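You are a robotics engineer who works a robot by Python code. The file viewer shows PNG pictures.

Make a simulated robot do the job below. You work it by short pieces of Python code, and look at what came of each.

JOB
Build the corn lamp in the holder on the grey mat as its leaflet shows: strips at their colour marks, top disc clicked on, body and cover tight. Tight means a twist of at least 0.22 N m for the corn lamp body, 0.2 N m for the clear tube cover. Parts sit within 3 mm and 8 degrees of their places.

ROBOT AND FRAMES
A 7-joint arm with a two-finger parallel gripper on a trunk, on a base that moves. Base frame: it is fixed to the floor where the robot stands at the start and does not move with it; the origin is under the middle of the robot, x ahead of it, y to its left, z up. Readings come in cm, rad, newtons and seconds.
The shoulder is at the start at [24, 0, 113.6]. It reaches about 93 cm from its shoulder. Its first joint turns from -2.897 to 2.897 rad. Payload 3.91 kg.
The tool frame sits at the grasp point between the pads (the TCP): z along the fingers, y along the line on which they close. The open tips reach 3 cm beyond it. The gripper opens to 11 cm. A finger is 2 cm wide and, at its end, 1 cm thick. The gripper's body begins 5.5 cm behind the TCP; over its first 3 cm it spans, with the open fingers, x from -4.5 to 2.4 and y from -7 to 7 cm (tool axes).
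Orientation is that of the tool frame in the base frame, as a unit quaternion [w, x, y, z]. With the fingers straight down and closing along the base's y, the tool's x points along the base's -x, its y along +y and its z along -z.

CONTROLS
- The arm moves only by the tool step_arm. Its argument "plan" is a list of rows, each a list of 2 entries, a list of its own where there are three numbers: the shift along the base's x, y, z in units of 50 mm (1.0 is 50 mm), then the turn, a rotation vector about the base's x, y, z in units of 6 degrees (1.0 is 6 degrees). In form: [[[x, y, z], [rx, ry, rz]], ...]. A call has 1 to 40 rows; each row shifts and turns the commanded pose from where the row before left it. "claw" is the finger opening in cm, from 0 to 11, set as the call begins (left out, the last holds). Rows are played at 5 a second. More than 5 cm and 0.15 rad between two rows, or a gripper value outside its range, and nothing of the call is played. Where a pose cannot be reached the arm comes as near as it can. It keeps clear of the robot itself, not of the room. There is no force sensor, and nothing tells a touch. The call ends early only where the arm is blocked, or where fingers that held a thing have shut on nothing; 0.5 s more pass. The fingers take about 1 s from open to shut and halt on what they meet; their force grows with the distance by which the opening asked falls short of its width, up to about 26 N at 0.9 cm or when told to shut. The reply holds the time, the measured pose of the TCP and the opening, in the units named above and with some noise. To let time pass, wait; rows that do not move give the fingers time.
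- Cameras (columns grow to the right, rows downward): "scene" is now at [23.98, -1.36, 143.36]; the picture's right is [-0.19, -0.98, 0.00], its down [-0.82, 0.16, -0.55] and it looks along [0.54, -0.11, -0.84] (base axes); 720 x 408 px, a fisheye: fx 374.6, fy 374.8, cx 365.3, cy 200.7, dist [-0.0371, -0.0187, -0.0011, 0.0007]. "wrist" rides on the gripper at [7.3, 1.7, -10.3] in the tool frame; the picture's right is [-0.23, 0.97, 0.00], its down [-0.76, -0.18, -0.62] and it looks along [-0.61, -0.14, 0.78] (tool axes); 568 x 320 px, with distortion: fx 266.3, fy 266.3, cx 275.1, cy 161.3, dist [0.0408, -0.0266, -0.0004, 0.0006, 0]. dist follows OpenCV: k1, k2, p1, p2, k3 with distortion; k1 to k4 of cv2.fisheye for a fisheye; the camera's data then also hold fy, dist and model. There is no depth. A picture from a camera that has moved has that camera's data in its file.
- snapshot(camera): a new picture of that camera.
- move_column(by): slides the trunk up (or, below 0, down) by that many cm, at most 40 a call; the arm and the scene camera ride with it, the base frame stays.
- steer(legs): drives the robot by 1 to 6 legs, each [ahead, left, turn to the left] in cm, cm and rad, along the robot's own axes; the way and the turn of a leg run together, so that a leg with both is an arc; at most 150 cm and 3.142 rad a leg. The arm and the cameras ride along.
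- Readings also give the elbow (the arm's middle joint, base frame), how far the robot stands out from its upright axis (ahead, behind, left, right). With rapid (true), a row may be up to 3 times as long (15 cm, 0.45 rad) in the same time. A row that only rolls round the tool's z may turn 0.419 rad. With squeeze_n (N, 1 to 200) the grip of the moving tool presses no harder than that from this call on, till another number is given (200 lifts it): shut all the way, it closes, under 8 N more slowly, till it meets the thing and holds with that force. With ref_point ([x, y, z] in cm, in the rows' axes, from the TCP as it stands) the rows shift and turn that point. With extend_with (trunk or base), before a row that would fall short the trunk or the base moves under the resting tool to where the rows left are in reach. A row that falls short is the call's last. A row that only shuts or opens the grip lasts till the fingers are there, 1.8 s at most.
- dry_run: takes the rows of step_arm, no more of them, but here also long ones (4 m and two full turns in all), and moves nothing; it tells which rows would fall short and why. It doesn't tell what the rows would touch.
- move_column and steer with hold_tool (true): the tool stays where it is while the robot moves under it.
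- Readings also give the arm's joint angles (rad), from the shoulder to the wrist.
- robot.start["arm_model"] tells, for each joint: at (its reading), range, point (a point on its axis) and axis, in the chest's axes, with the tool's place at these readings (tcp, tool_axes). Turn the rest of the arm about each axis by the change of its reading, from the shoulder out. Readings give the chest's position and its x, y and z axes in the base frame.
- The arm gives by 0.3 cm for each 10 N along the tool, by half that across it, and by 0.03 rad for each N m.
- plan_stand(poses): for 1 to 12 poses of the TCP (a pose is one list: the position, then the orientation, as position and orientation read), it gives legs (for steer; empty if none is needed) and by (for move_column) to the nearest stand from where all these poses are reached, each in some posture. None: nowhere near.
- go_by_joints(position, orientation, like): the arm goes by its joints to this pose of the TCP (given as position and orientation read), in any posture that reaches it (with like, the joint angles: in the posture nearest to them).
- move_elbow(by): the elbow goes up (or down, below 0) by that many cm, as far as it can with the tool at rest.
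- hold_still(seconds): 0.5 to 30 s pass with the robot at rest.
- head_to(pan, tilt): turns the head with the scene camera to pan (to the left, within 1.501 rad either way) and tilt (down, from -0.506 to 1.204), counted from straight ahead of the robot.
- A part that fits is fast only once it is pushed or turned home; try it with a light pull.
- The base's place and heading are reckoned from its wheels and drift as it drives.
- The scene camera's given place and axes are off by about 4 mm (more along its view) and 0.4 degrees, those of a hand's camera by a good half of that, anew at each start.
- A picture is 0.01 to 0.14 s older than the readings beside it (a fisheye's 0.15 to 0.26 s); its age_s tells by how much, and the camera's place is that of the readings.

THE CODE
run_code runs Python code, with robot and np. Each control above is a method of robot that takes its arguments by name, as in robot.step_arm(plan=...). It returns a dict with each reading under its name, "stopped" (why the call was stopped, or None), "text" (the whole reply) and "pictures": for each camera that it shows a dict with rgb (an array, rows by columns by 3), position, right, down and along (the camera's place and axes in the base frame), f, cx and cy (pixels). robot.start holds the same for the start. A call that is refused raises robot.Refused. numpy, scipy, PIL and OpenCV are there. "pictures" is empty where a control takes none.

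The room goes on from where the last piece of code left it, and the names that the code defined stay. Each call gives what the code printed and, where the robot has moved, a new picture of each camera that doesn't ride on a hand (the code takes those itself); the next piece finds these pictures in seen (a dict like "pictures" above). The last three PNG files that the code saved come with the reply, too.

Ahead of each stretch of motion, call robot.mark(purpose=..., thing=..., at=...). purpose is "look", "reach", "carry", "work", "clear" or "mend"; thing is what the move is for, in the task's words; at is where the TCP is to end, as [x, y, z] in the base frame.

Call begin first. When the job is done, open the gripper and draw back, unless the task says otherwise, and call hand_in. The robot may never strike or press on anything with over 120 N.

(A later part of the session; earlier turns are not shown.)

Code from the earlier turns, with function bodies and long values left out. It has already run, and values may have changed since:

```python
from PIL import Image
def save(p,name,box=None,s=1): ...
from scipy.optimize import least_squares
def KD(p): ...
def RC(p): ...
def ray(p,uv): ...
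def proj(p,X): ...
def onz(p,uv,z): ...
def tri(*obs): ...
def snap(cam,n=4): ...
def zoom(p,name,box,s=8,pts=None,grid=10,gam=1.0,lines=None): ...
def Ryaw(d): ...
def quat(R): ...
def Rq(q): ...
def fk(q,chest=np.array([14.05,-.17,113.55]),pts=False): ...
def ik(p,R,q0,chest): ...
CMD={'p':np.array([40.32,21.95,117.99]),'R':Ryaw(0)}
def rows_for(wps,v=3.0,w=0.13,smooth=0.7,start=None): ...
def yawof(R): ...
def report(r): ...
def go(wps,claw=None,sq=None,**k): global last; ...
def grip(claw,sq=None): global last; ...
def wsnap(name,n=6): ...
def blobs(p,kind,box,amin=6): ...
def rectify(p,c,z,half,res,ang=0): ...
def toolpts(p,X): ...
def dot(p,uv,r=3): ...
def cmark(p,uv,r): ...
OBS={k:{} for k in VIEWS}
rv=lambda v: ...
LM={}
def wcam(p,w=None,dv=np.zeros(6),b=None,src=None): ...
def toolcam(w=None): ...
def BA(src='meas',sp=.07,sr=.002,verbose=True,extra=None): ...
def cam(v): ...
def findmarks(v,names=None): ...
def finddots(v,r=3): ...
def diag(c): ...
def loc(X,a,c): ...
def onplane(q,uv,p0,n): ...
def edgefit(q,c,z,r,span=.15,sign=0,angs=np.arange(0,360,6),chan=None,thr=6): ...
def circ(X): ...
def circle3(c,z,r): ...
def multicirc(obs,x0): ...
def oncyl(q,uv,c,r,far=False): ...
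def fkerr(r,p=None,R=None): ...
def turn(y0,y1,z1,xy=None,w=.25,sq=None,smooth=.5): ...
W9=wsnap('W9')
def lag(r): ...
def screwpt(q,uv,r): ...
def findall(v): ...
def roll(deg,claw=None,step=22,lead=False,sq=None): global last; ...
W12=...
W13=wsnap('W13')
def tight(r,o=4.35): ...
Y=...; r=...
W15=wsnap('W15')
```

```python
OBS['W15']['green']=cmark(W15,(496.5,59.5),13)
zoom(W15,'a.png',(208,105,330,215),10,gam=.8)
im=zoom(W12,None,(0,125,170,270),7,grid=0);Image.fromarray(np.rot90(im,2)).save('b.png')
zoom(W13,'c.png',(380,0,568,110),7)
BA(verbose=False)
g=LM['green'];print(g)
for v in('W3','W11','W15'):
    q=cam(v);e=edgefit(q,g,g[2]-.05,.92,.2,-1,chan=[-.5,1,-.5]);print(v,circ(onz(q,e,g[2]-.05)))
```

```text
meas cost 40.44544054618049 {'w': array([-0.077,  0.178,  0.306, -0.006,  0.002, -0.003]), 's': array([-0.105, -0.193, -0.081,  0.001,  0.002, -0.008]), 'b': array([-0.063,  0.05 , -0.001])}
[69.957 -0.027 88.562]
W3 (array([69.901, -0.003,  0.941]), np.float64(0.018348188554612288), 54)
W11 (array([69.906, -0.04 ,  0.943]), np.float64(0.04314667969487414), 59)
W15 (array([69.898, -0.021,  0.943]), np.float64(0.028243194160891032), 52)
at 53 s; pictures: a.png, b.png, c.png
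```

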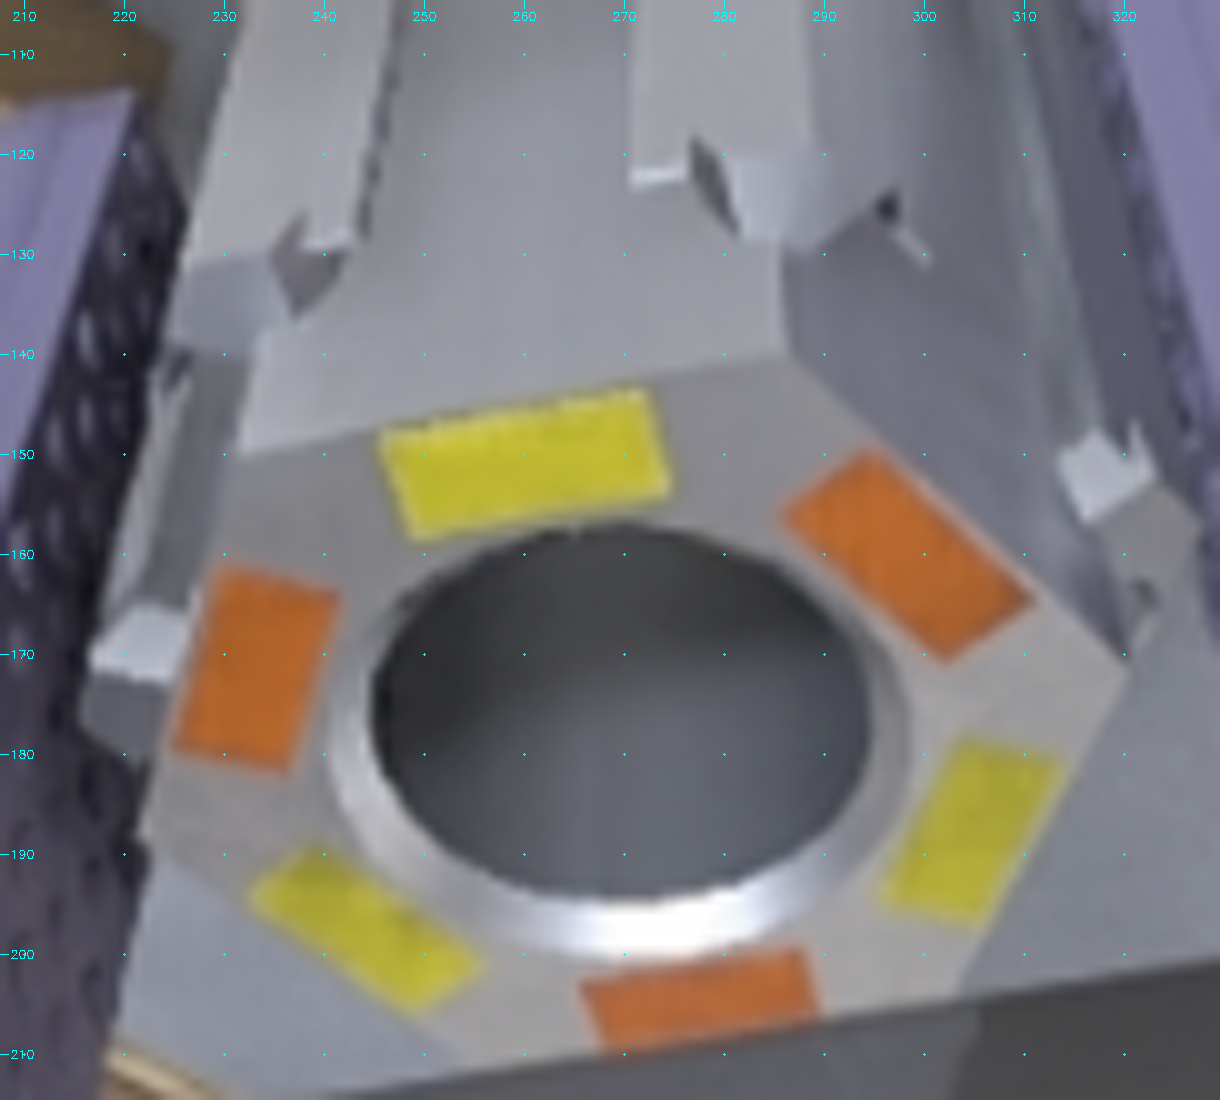

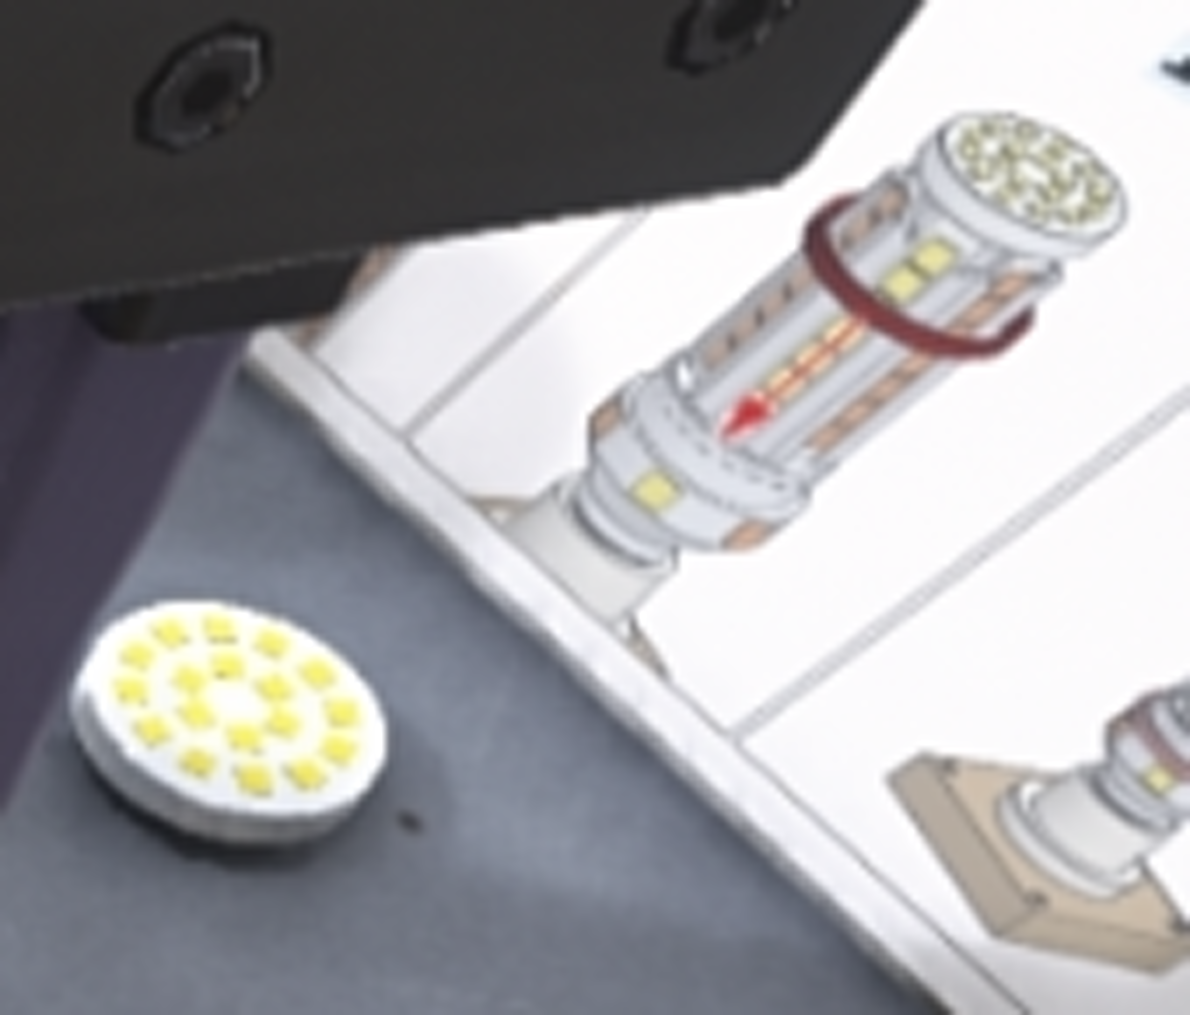

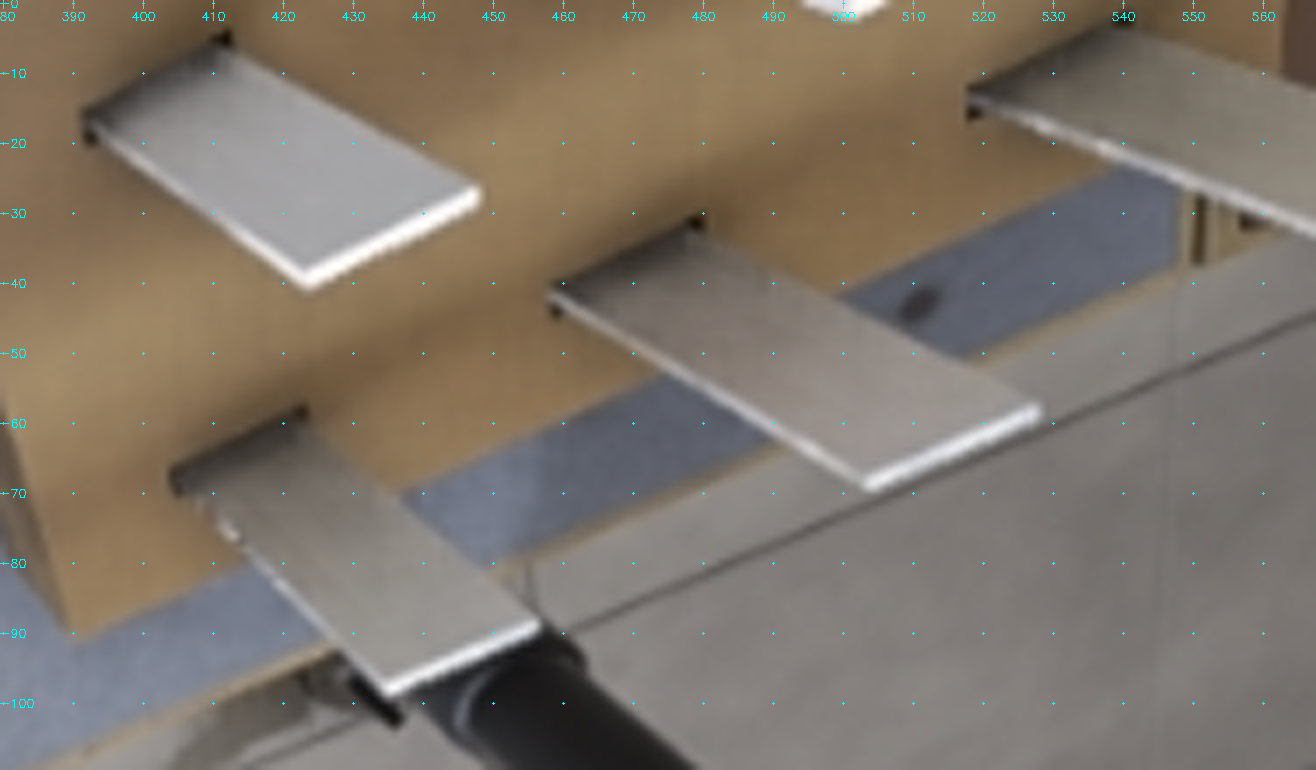

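```python
OBS['W15'].update(LY120=diag([(245.3,147.9),(272.4,143.4),(274.8,154.1),(248.7,158.9)]),LO60=diag([(294.6,149.4),(311,164.6),(302.2,171),(285.3,156)]),LY0=diag([(303.7,178.3),(314,180.7),(305.3,197.3),(295.2,195.2)]),LY240=diag([(239.3,188.8),(256.4,200.8),(249.2,206.3),(232,194.1)]),LO180=diag([(230,161.1),(241.9,163.9),(236.4,182.1),(224.7,179.6)]))
robot.mark(purpose='clear',thing='corn lamp body',at=[55.1,-5,104])
r=grip(6.2)
robot.mark(purpose='reach',thing='green driver',at=[69.92,-0.02,90.05])
r=go([([55.11,-4.99,104.5],-63),([62,-2.7,104],-45),([69.92,-0.02,96],-20),([69.92,-0.02,90.05],-20,2)])
W16=wsnap('W16');save(W16,'a.png',None,2.5);OBS['W16']=findall('W16');q=cam('W16')
e=edgefit(q,g,g[2]-.05,.94,.3,-1,chan=[-.5,1,-.5]);x=circ(onz(q,e,g[2]-.05));print(x,(np.r_[x[0][:2],g[2]]-q['T'])@q['RT'])
```

```text
t 54.1 pos [55.04, -4.89, 97.51] err [-0.07  0.1  -0.26] rot err [-0.005 -0.001 -0.008] yaw -63.4 open 6.22 q [-0.911, 1.656, 1.487, 2.19, -1.688, -1.585, -0.178] chest z 113.58  
t 57.3 pos [69.95, 0.08, 89.69] err [ 0.03  0.1  -0.36] rot err [-0.002  0.002  0.001] yaw -19.9 open 6.22 q [-0.792, 1.574, 1.665, 1.677, -1.569, -1.475, -0.536] chest z 113.81  
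W16 cam in meas tool [  7.33    1.665 -10.412] in cmd tool [  7.322   1.783 -10.06 ]
d5 [0.1 0.5] d7 [-0.7  0.2] 
| W16
(array([69.906, -0.025,  0.947]), np.float64(0.042209157546733225), 46) [ 0.004 -0.111  1.128]
at 57 s; pictures: scene, a.png
```

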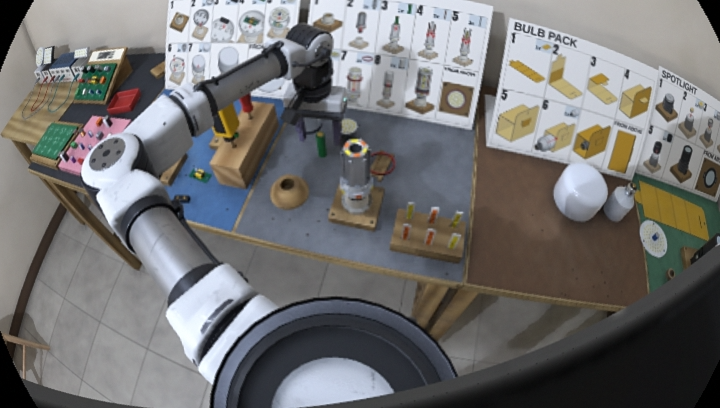

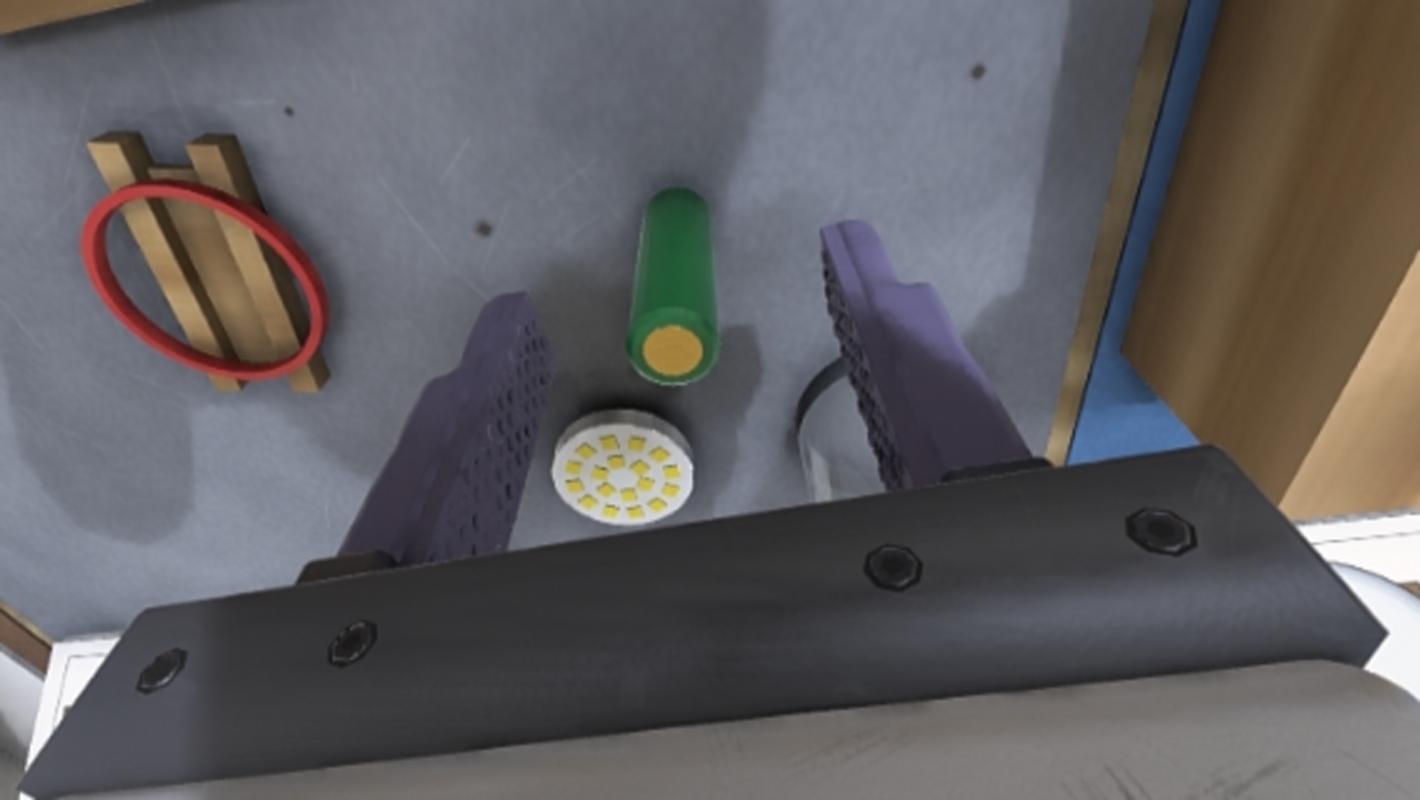

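```python
OBS['W16']['green']=cmark(W16,(268.7,139.5),15)
CMD['p']=CMD['p']+[0,0,-.25]
r=grip(0,12)
W17=wsnap('W17')
if 1.6<r['opening']<2.1:
    robot.mark(purpose='carry',thing='green driver',at=[55.14,-4.99,103])
    r=go([([69.92,-0.02,96],-20),([65,-1.7,108.5],0),([55.14,-4.99,109],20),([55.14,-4.99,108.0],20,1)])
    W18=wsnap('W18');save(W18,'a.png',None,2.5);OBS['W18']=findall('W18');zoom(W18,'b.png',(222,40,322,165),9,gam=.8)
```

```text
t 60.5 pos [69.95, 0.1, 89.68] err [ 0.03  0.12 -0.12] rot err [-0.002  0.002  0.001] yaw -19.9 open 1.81 q [-0.792, 1.574, 1.665, 1.677, -1.569, -1.475, -0.536] chest z 113.81  
W17 cam in meas tool [  7.33    1.665 -10.412] in cmd tool [  7.328   1.802 -10.3  ]
t 63.8 pos [55.24, -4.96, 107.93] err [ 0.1   0.03 -0.07] rot err [ 0.     0.    -0.003] yaw 19.8 open 1.81 q [-0.935, 1.908, 1.337, 2.103, -1.977, -1.592, -1.559] chest z 113.71  
W18 cam in meas tool [  7.435   1.637 -10.37 ] in cmd tool [  7.326   1.655 -10.3  ]
d1 [-0.3  0. ] d2 [-0.2 -0. ] d3 [-0.3  0.2] d7 [-0.2 -0. ] d8 [-0.2  0.2] scrFR [-0.3  0.4] scrNL [-0.5  0.3] 
scrFR [-0.2 -0. ] scrNL [-0.2  0.2] | W18
at 64 s; pictures: scene, a.png, b.png
```

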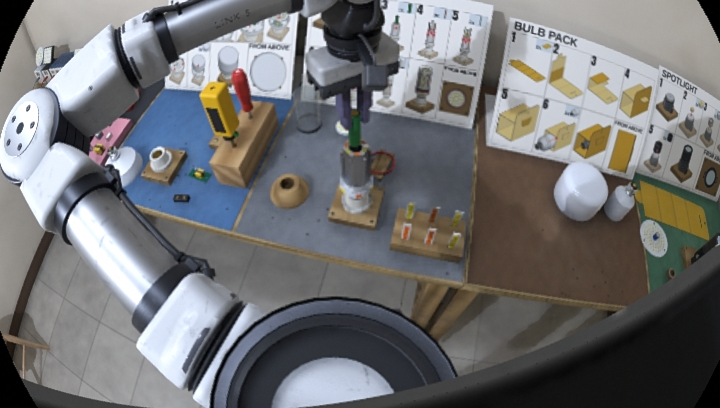

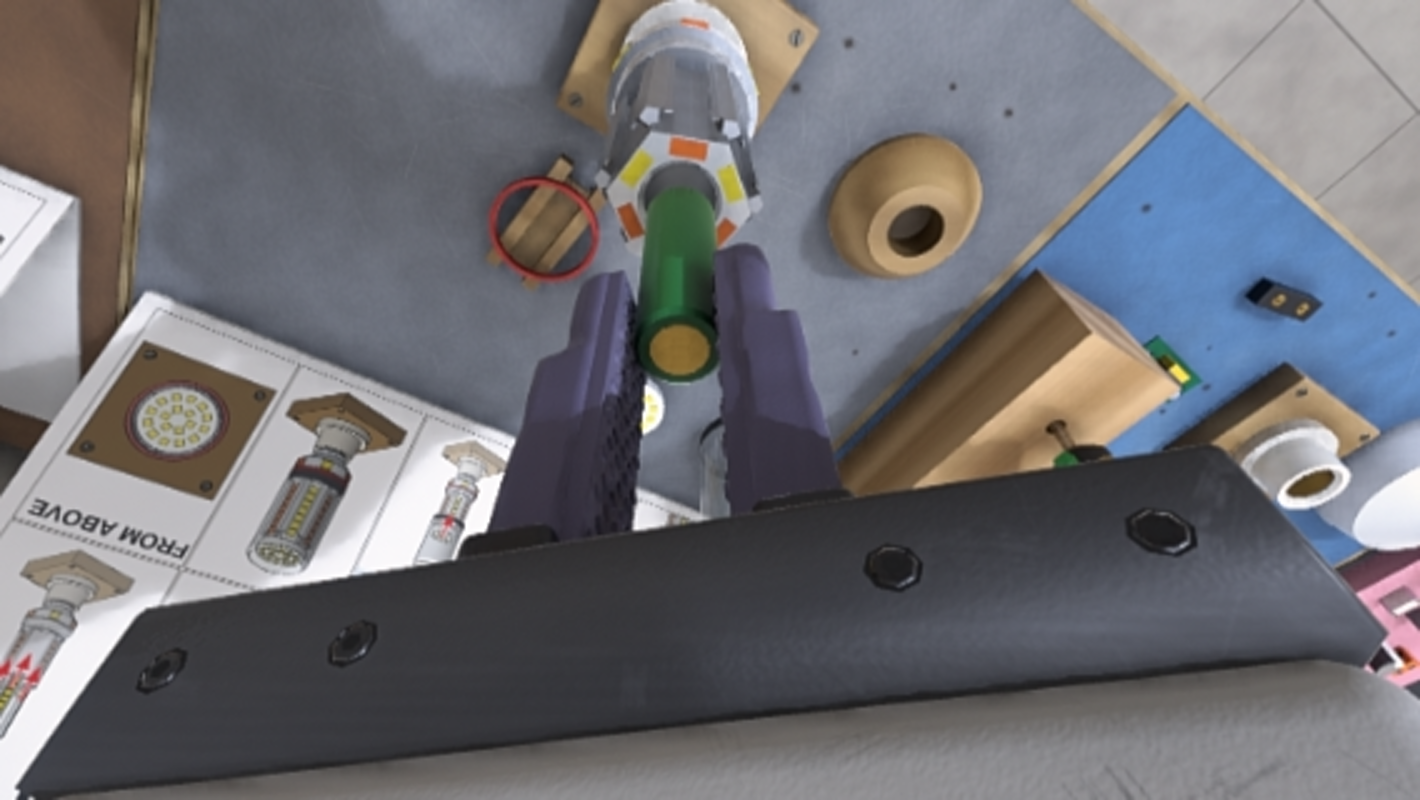

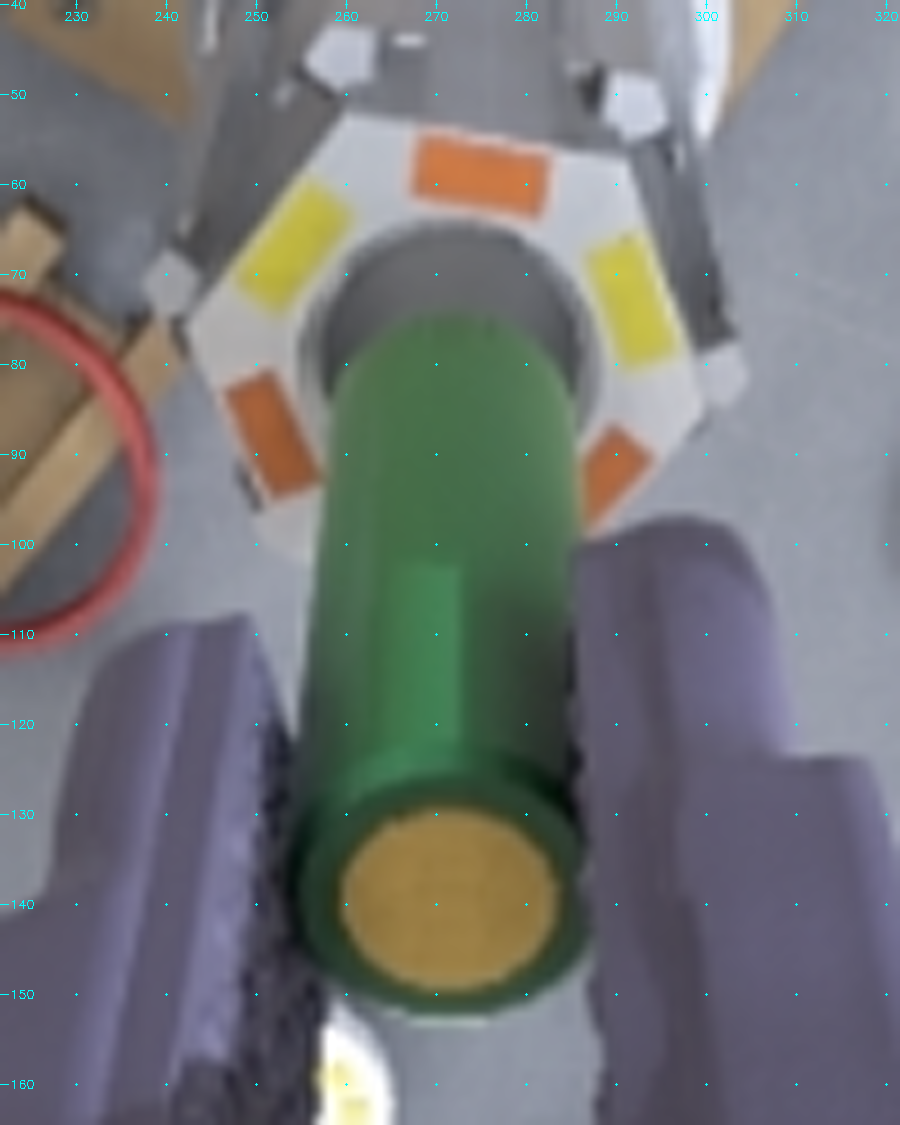

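```python
OBS['W18'].update(LO180=diag([(267.8,54.3),(283.1,56.6),(281.9,64),(267,61.7)]),LY240=diag([(255.6,58.8),(261.2,63.3),(252.6,74.6),(247.2,70.3)]),LY120=diag([(286,67.5),(292.3,65),(297.2,78.6),(291,81)]),LO300=diag([(246.2,83),(251.9,80.6),(257.4,93),(251.6,95.3)]))
BA(verbose=False)
for k in LM:
    if k[0]=='L':print(k,LM[k])
def lampfit():
    ob=[(cam(v),float(k[2:]),uv) for v in OBS for k,uv in OBS[v].items() if k[0]=='L']
    def f(x): return np.concatenate([proj(q,x[:3]+x[4]*np.array([np.cos(np.radians(a+x[3])),np.sin(np.radians(a+x[3])),0]))-uv for q,a,uv in ob])
    s=least_squares(f,[55.1,-5,99.7,0,1.52]);print('lamp',s.x,s.fun.std());return s.x
LP=lampfit();q=cam('W18');print(q['T'],'lamp in tool',(LP[:3]-q['T'])@q['RT'])
t=toolcam()
def tz(uv,z): return onz(t,uv,z)
print('gold',tz((271.5,139.5),1.13),'bottom near',tz((272.5,74.1),7.45),tz((272.5,74.1),7.3))
print('q17',(LM['green']-cam('W16')['T'])@cam('W16')['RT'])
im=zoom(W18,None,(0,110,215,300),6,grid=0);Image.fromarray(np.rot90(im,2)).save('b.png')
t['rgb']=W18['rgb'];zoom(t,'a.png',(222,40,322,165),9,lines=[proj(t,circle3([0,0],7.3,.94)),proj(t,circle3([0,0],1.3,.94)),proj(t,circle3([0,0],q['T'][2]-LP[2],1.2))])
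```

```text
meas cost 42.14917485682823 {'w': array([-0.081,  0.178,  0.301, -0.006,  0.002, -0.003]), 's': array([-0.11 , -0.191, -0.069,  0.001,  0.002, -0.008]), 'b': array([-0.062,  0.048, -0.001])}
LO180 [53.659 -4.945 99.68 ]
LY120 [54.473 -3.685 99.664]
LY240 [54.348 -6.298 99.662]
lamp [55.164 -5.021 99.67  -2.611  1.509] 0.08640453374980736
[ 55.24   -4.957 107.945] lamp in tool [ 0.091 -0.038  8.275]
gold [-0.072  0.013  1.13 ] bottom near [0.832 0.228 7.45 ] [0.888 0.242 7.3  ]
q17 [-0.059 -0.13   1.129]
at 64 s; pictures: b.png, a.png
```

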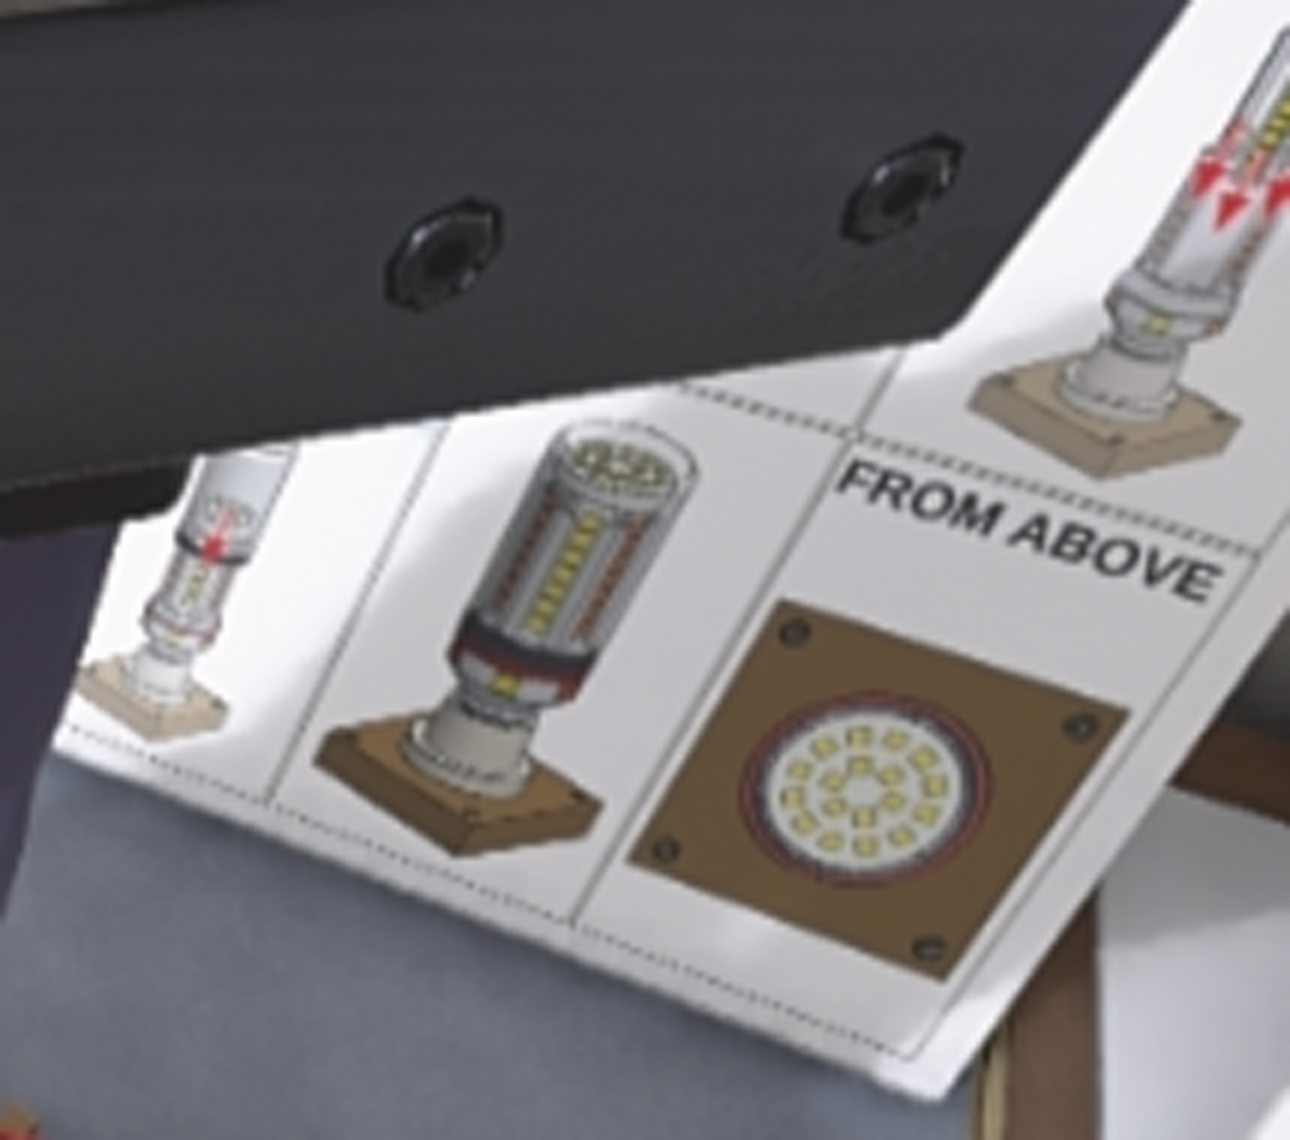

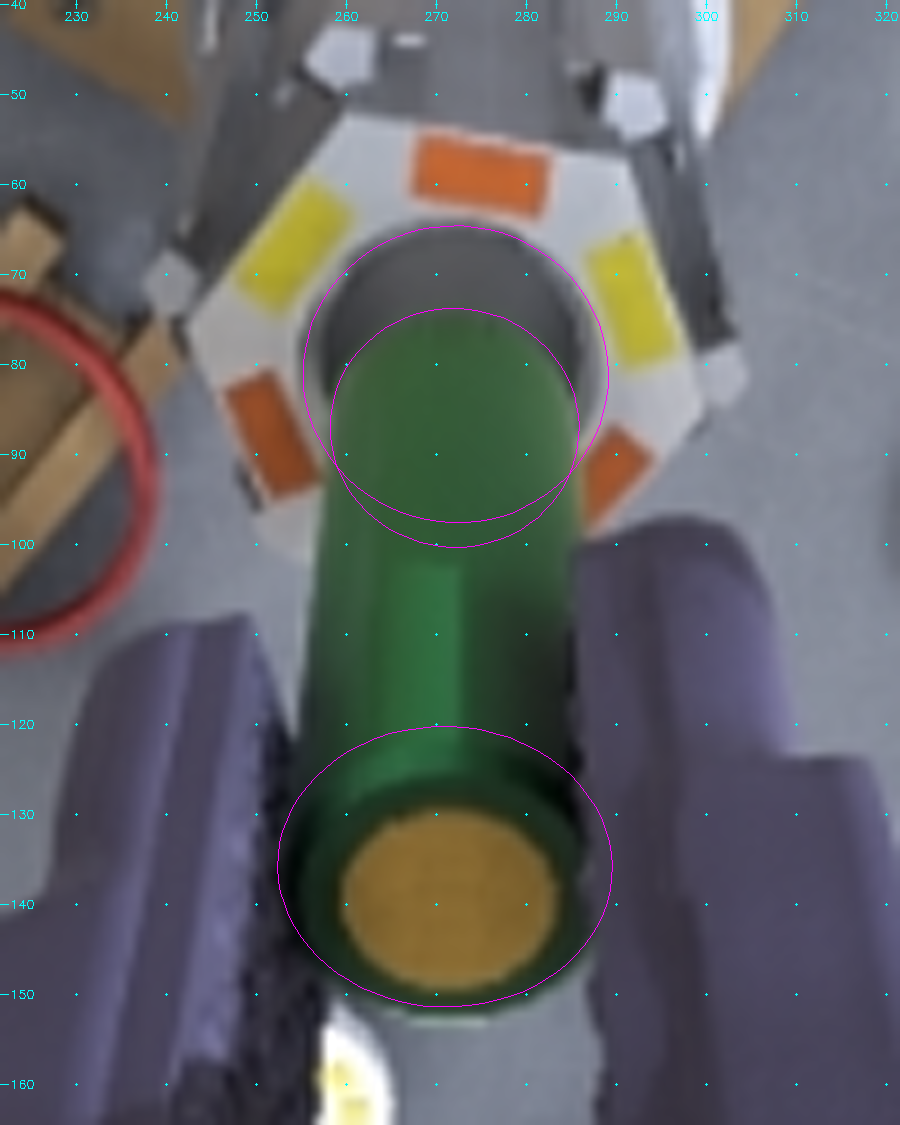

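```python
r=go([([55.08,-5.05,107.3],20),([55.08,-5.05,102.95],20)],v=1.0)
W19=wsnap('W19');OBS['W19']=findall('W19');zoom(W19,'b.png',(202,60,342,185),7,gam=.8)
```

```text
t 65.8 pos [54.93, -5.11, 103.0] err [-0.15 -0.06  0.05] rot err [ 0.     0.    -0.003] yaw 19.8 open 1.81 q [-0.929, 1.857, 1.438, 2.159, -1.881, -1.518, -1.588] chest z 113.72  
W19 cam in meas tool [  7.324   1.65  -10.34 ] in cmd tool [  7.48    1.669 -10.39 ]
d1 [-0.1 -0.9] d2 [-0. -1.] d3 [-0.4 -0.9] d7 [-0.2 -0.5] d8 [-0.4 -0.9] scrFR [-0.9 -0.7] scrNL [-0.6 -1.1] 
scrFR [-0.8 -0.9] scrNL [-0.4 -1.1] | W19
at 66 s; pictures: scene, b.png
```

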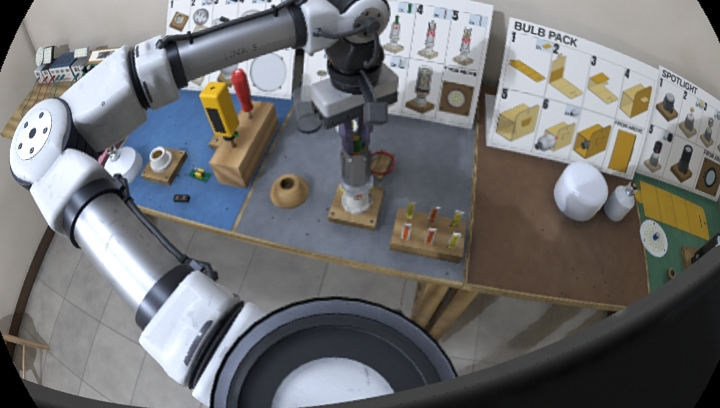

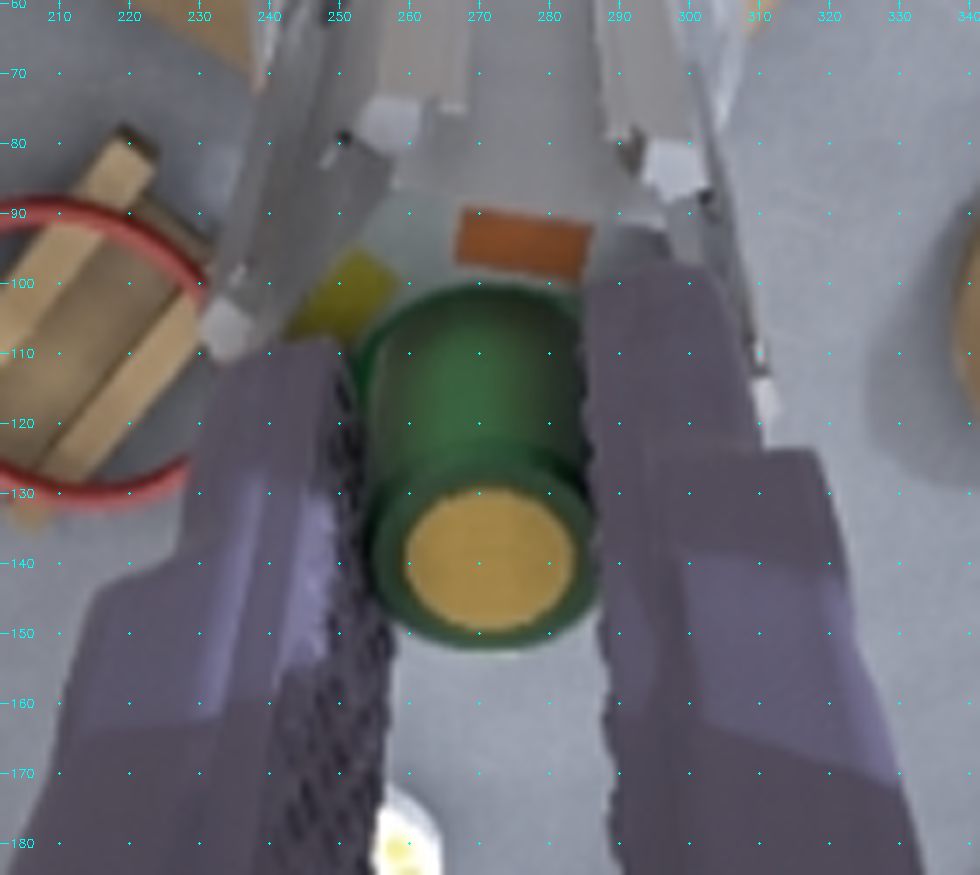

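```python
robot.mark(purpose='clear',thing='green driver',at=[55.08,-5.05,103])
r=grip(2.6,200)
W20=wsnap('W20');OBS['W20']=findall('W20');zoom(W20,'a.png',(202,60,342,185),7,gam=.7)
zoom(W9,'b.png',(0,0,180,120),7)
zoom(W15,'c.png',(80,90,210,225),9)
```

```text
t 66.6 pos [54.93, -5.1, 102.97] err [-0.15 -0.05  0.02] rot err [ 0.     0.    -0.003] yaw 19.8 open 2.58 q [-0.929, 1.857, 1.44, 2.159, -1.88, -1.518, -1.588] chest z 113.72  
W20 cam in meas tool [  7.315   1.646 -10.34 ] in cmd tool [  7.467   1.675 -10.36 ]
d1 [-0.1 -0.9] d2 [-0.1 -1. ] d3 [-0.4 -1. ] d7 [-0.2 -0.6] d8 [-0.4 -0.9] scrFR [-0.7 -1. ] scrNL [-0.7 -1.1] 
scrFR [-0.7 -0.8] scrNL [-0.5 -1.1] | W20
at 67 s; pictures: scene, a.png, b.png, c.png
```

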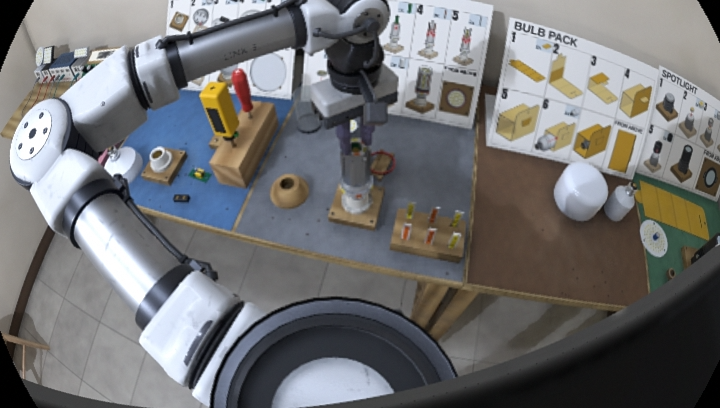

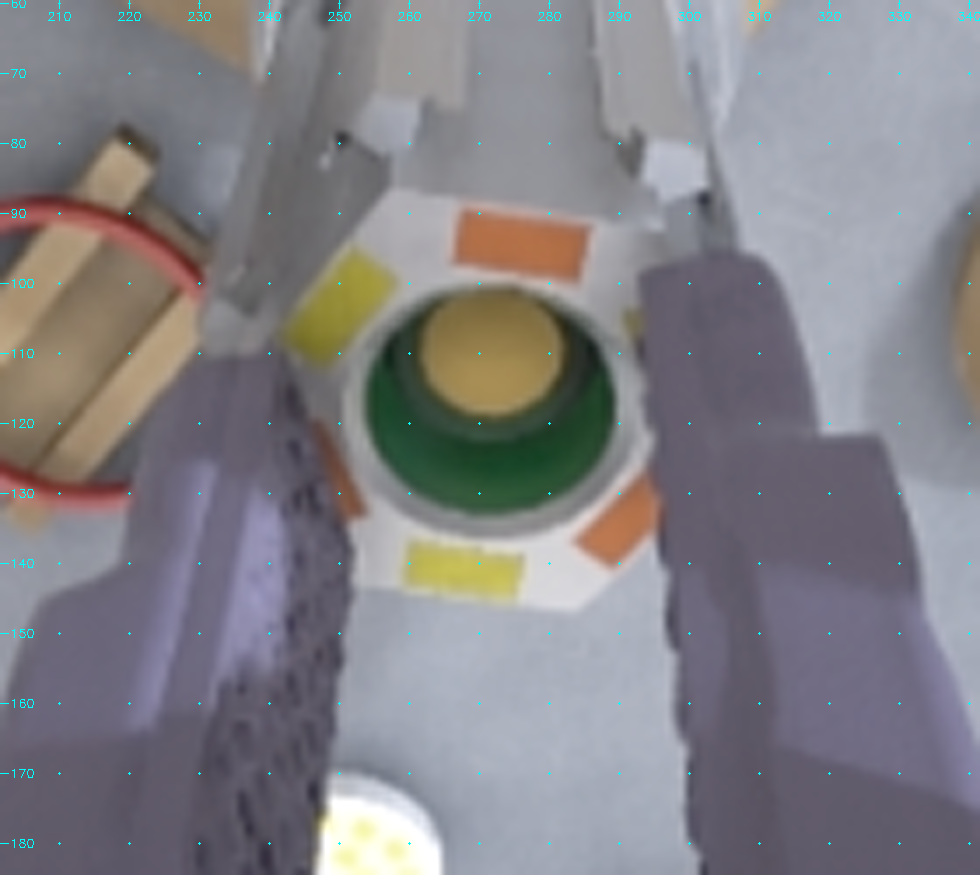

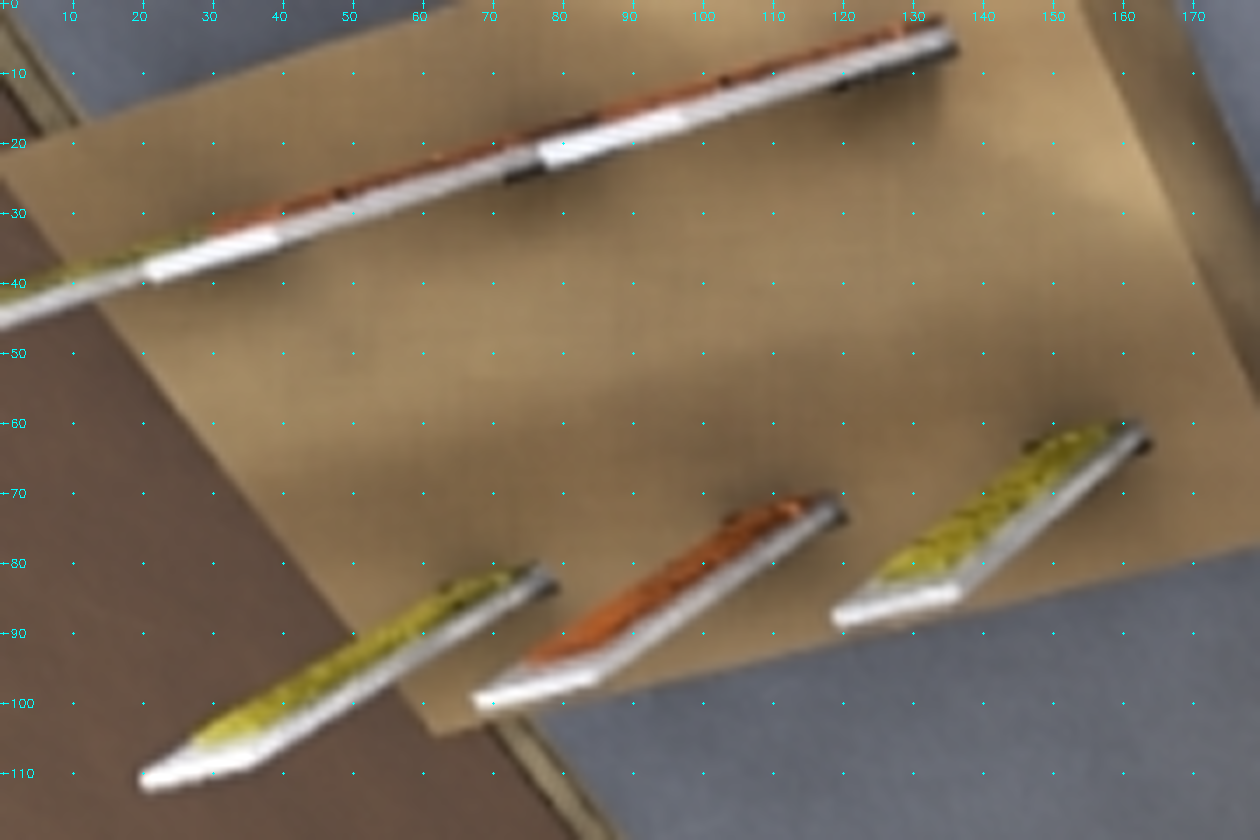

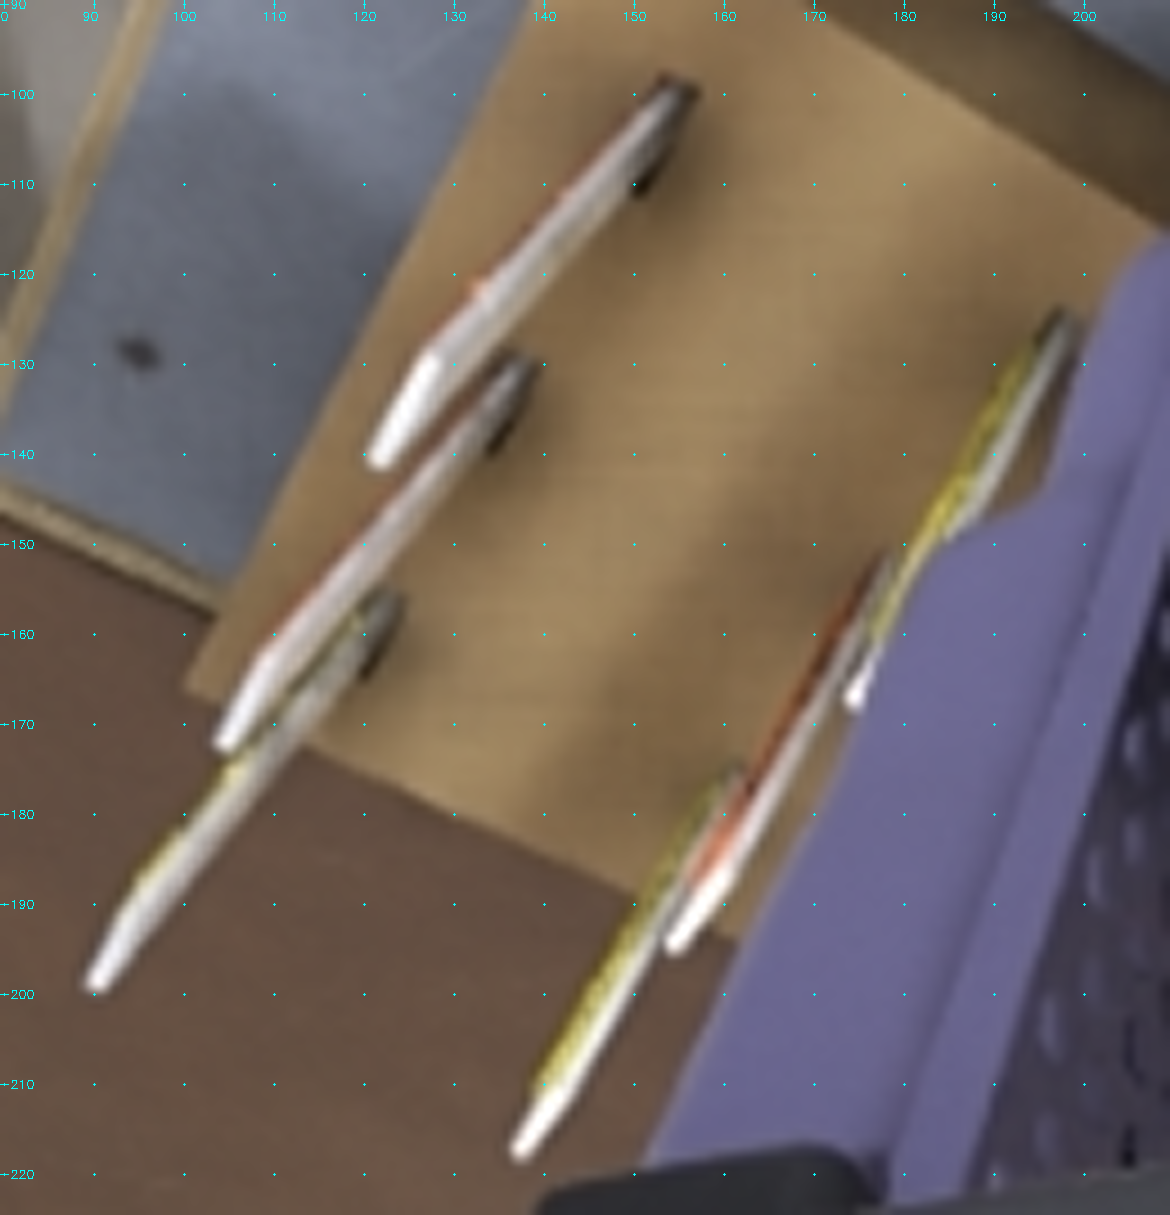

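```python
OBS['W20'].update(LO180=diag([(267.3,89),(286.1,91.7),(284.5,100),(266.1,97.2)]),LY240=diag([(252.3,94.4),(258.6,99.8),(247.7,112.2),(241.2,107.4)]),LY0=diag([(259.5,136.4),(276.7,138.7),(275.8,145.3),(259,143)]))
OBS['W9'].update(o1L=(97,16.2),o1R=(77,22),o2L=(39,33.3),o2R=(20.5,38.6),y1L=(136.5,84.2),y1R=(118.7,87.7),o3L=(84.5,96),o3R=(67.5,99.9),y3L=(35.5,107.3),y3R=(19.7,111))
OBS['W13'].update(o1L=(434,98.3),o1R=(456.6,88.5),o2L=(503,69.2),o2R=(528,58),y1L=(422.5,39.8),y1R=(448,27.2),d9=dot(W13,(511,43),5))
OBS['W15'].update(o1L=(127.8,129.2),o1R=(121.3,141.3),o2L=(109,162.3),o2R=(104.1,172.7),y2L=(94,191),y2R=(89.8,199.7),y1R=(174,168.2),o3L=(160.2,186.2),o3R=(154,195.5),y3L=(141.8,210.7),y3R=(137,218.5),d9=dot(W15,(95,129),4))
del OBS['W19']
BA(verbose=False);LP=lampfit()
q=cam('W20');d=ray(q,(271.7,109.6));tt=(LP[:2]-q['position'][:2])@d[:2]/(d[:2]@d[:2]);print('driver top',q['position']+tt*d)
ST={}
for s in('o1','o2','o3','y1','y2','y3'):
    zt=90.15
    e=[]
    for k in(s+'L',s+'R'):
        e.append(np.mean([onz(cam(v),OBS[v][k],zt) for v in OBS if k in OBS[v]],0));print(k,LM.get(k),e[-1])
    ST[s]=np.mean(e,0);d=e[0]-e[1];print('  ',s,ST[s],np.linalg.norm(d),np.degrees(np.arctan2(d[1],d[0])),LM.get(s+'top'))
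print('slot o1',tri((cam('W13'),(404.5,68.5)),(cam('W15'),(155.3,98.8)),(cam('W9'),(135,4.5))))
```

```text
meas cost 53.433331366772705 {'w': array([-0.081,  0.182,  0.298, -0.006,  0.002, -0.003]), 's': array([-0.123, -0.183, -0.055,  0.001,  0.002, -0.007]), 'b': array([-0.061,  0.044, -0.001])}
lamp [55.152 -5.025 99.661 -2.615  1.509] 0.08419399478899431
driver top [55.152 -5.024 98.526]
o1L [ 45.535 -11.123  90.344] [ 45.444 -11.212  90.15 ]
o1R [ 44.957 -12.439  90.32 ] [ 44.868 -12.528  90.15 ]
   o1 [ 45.156 -11.87   90.15 ] 1.43588190734417 66.373139696239 [ 45.234 -11.834  90.185]
o2L [ 43.834 -14.946  90.362] [ 43.708 -15.077  90.15 ]
o2R [ 43.251 -16.273  90.321] [ 43.149 -16.399  90.15 ]
   o2 [ 43.428 -15.738  90.15 ] 1.435923494136537 67.0594949590359 [ 43.474 -15.399  90.532]
o3L [ 47.853 -16.695  90.377] [ 47.807 -16.915  90.15 ]
o3R [ 47.282 -18.044  90.355] [ 47.234 -18.268  90.15 ]
   o3 [ 47.521 -17.592  90.15 ] 1.4693422374081897 67.05642727484043 [ 47.527 -17.33   90.409]
y1L [ 49.566 -12.897  90.368] [ 49.506 -12.984  90.15 ]
y1R [ 48.965 -14.204  90.332] [ 48.91  -14.319  90.15 ]
   y1 [ 49.208 -13.652  90.15 ] 1.4616968185063923 65.93486591633064 [ 49.253 -13.534  90.304]
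y2L None [ 41.987 -19.049  90.15 ]
y2R None [ 41.435 -20.387  90.15 ]
   y2 [ 41.711 -19.718  90.15 ] 1.4475197347526119 67.5665935759743 None
y3L [ 46.151 -20.477  90.423] [ 46.07  -20.805  90.15 ]
y3R [ 45.533 -22.063  90.199] [ 45.516 -22.141  90.15 ]
   y3 [ 45.793 -21.473  90.15 ] 1.445765196616106 67.50220037669779 None
slot o1 (array([ 45.738, -11.187,  84.997]), [array([-0.1, -0. ]), array([-0.1, -0.1]), array([-0.1,  0.2])])
at 67 s; pictures: none, as the robot has not moved
```

```python
def uvec(a): return np.array([np.cos(np.radians(a)),np.sin(np.radians(a)),0])
RA=66.6
for s in ST:
    ST[s]=np.mean([np.mean([onz(cam(v),OBS[v][k],90.34) for v in OBS if k in OBS[v]],0) for k in(s+'L',s+'R')],0);print(s,ST[s],loc(ST[s],RA,[45.43,-11.9,0]))
g1=ST['o1']+uvec(RA-90)*.13
robot.mark(purpose='reach',thing='orange strip',at=[g1[0],g1[1],91.55])
wp=[([54,-5.8,104],25),([47,-10.7,102.5],60),([g1[0],g1[1],96],RA),([g1[0],g1[1],91.55],RA,1.5)]
print(robot.dry_run(plan=rows_for(wp)[0])['text'])
r=go(wp)
W21=wsnap('W21');OBS['W21']=findall('W21');save(W21,'a.png',None,2.5);zoom(W21,'b.png',(225,60,320,175),10,gam=.7)
```

```text
o1 [ 45.252 -11.777  90.34 ] [ 0.042  0.212 90.34 ]
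o2 [ 43.542 -15.604  90.34 ] [-4.149  0.262 90.34 ]
o3 [ 47.562 -17.396  90.34 ] [-4.197 -4.139 90.34 ]
y1 [ 49.262 -13.555  90.34 ] [ 0.003 -4.174 90.34 ]
y2 [ 41.839 -19.479  90.34 ] [-8.382  0.286 90.34 ]
y3 [ 45.853 -21.236  90.34 ] [-8.4   -4.096 90.34 ]
every row is in reach
t 69.6 pos [45.25, -11.74, 91.68] err [-0.121  0.089  0.13 ] rot err [ 0.007 -0.    -0.007] yaw 66.2 open 2.58 q [-0.723, 1.791, 1.707, 2.419, -1.618, -1.321, -2.833] chest z 113.54  
W21 cam in meas tool [  7.394   1.577 -10.205] in cmd tool [  7.416   1.75  -10.29 ]
d6 [0.8 0.8] scrNR [0.6 0. ] 
scrNR [1.4 0.2] | W21
at 70 s; pictures: scene, a.png, b.png
```

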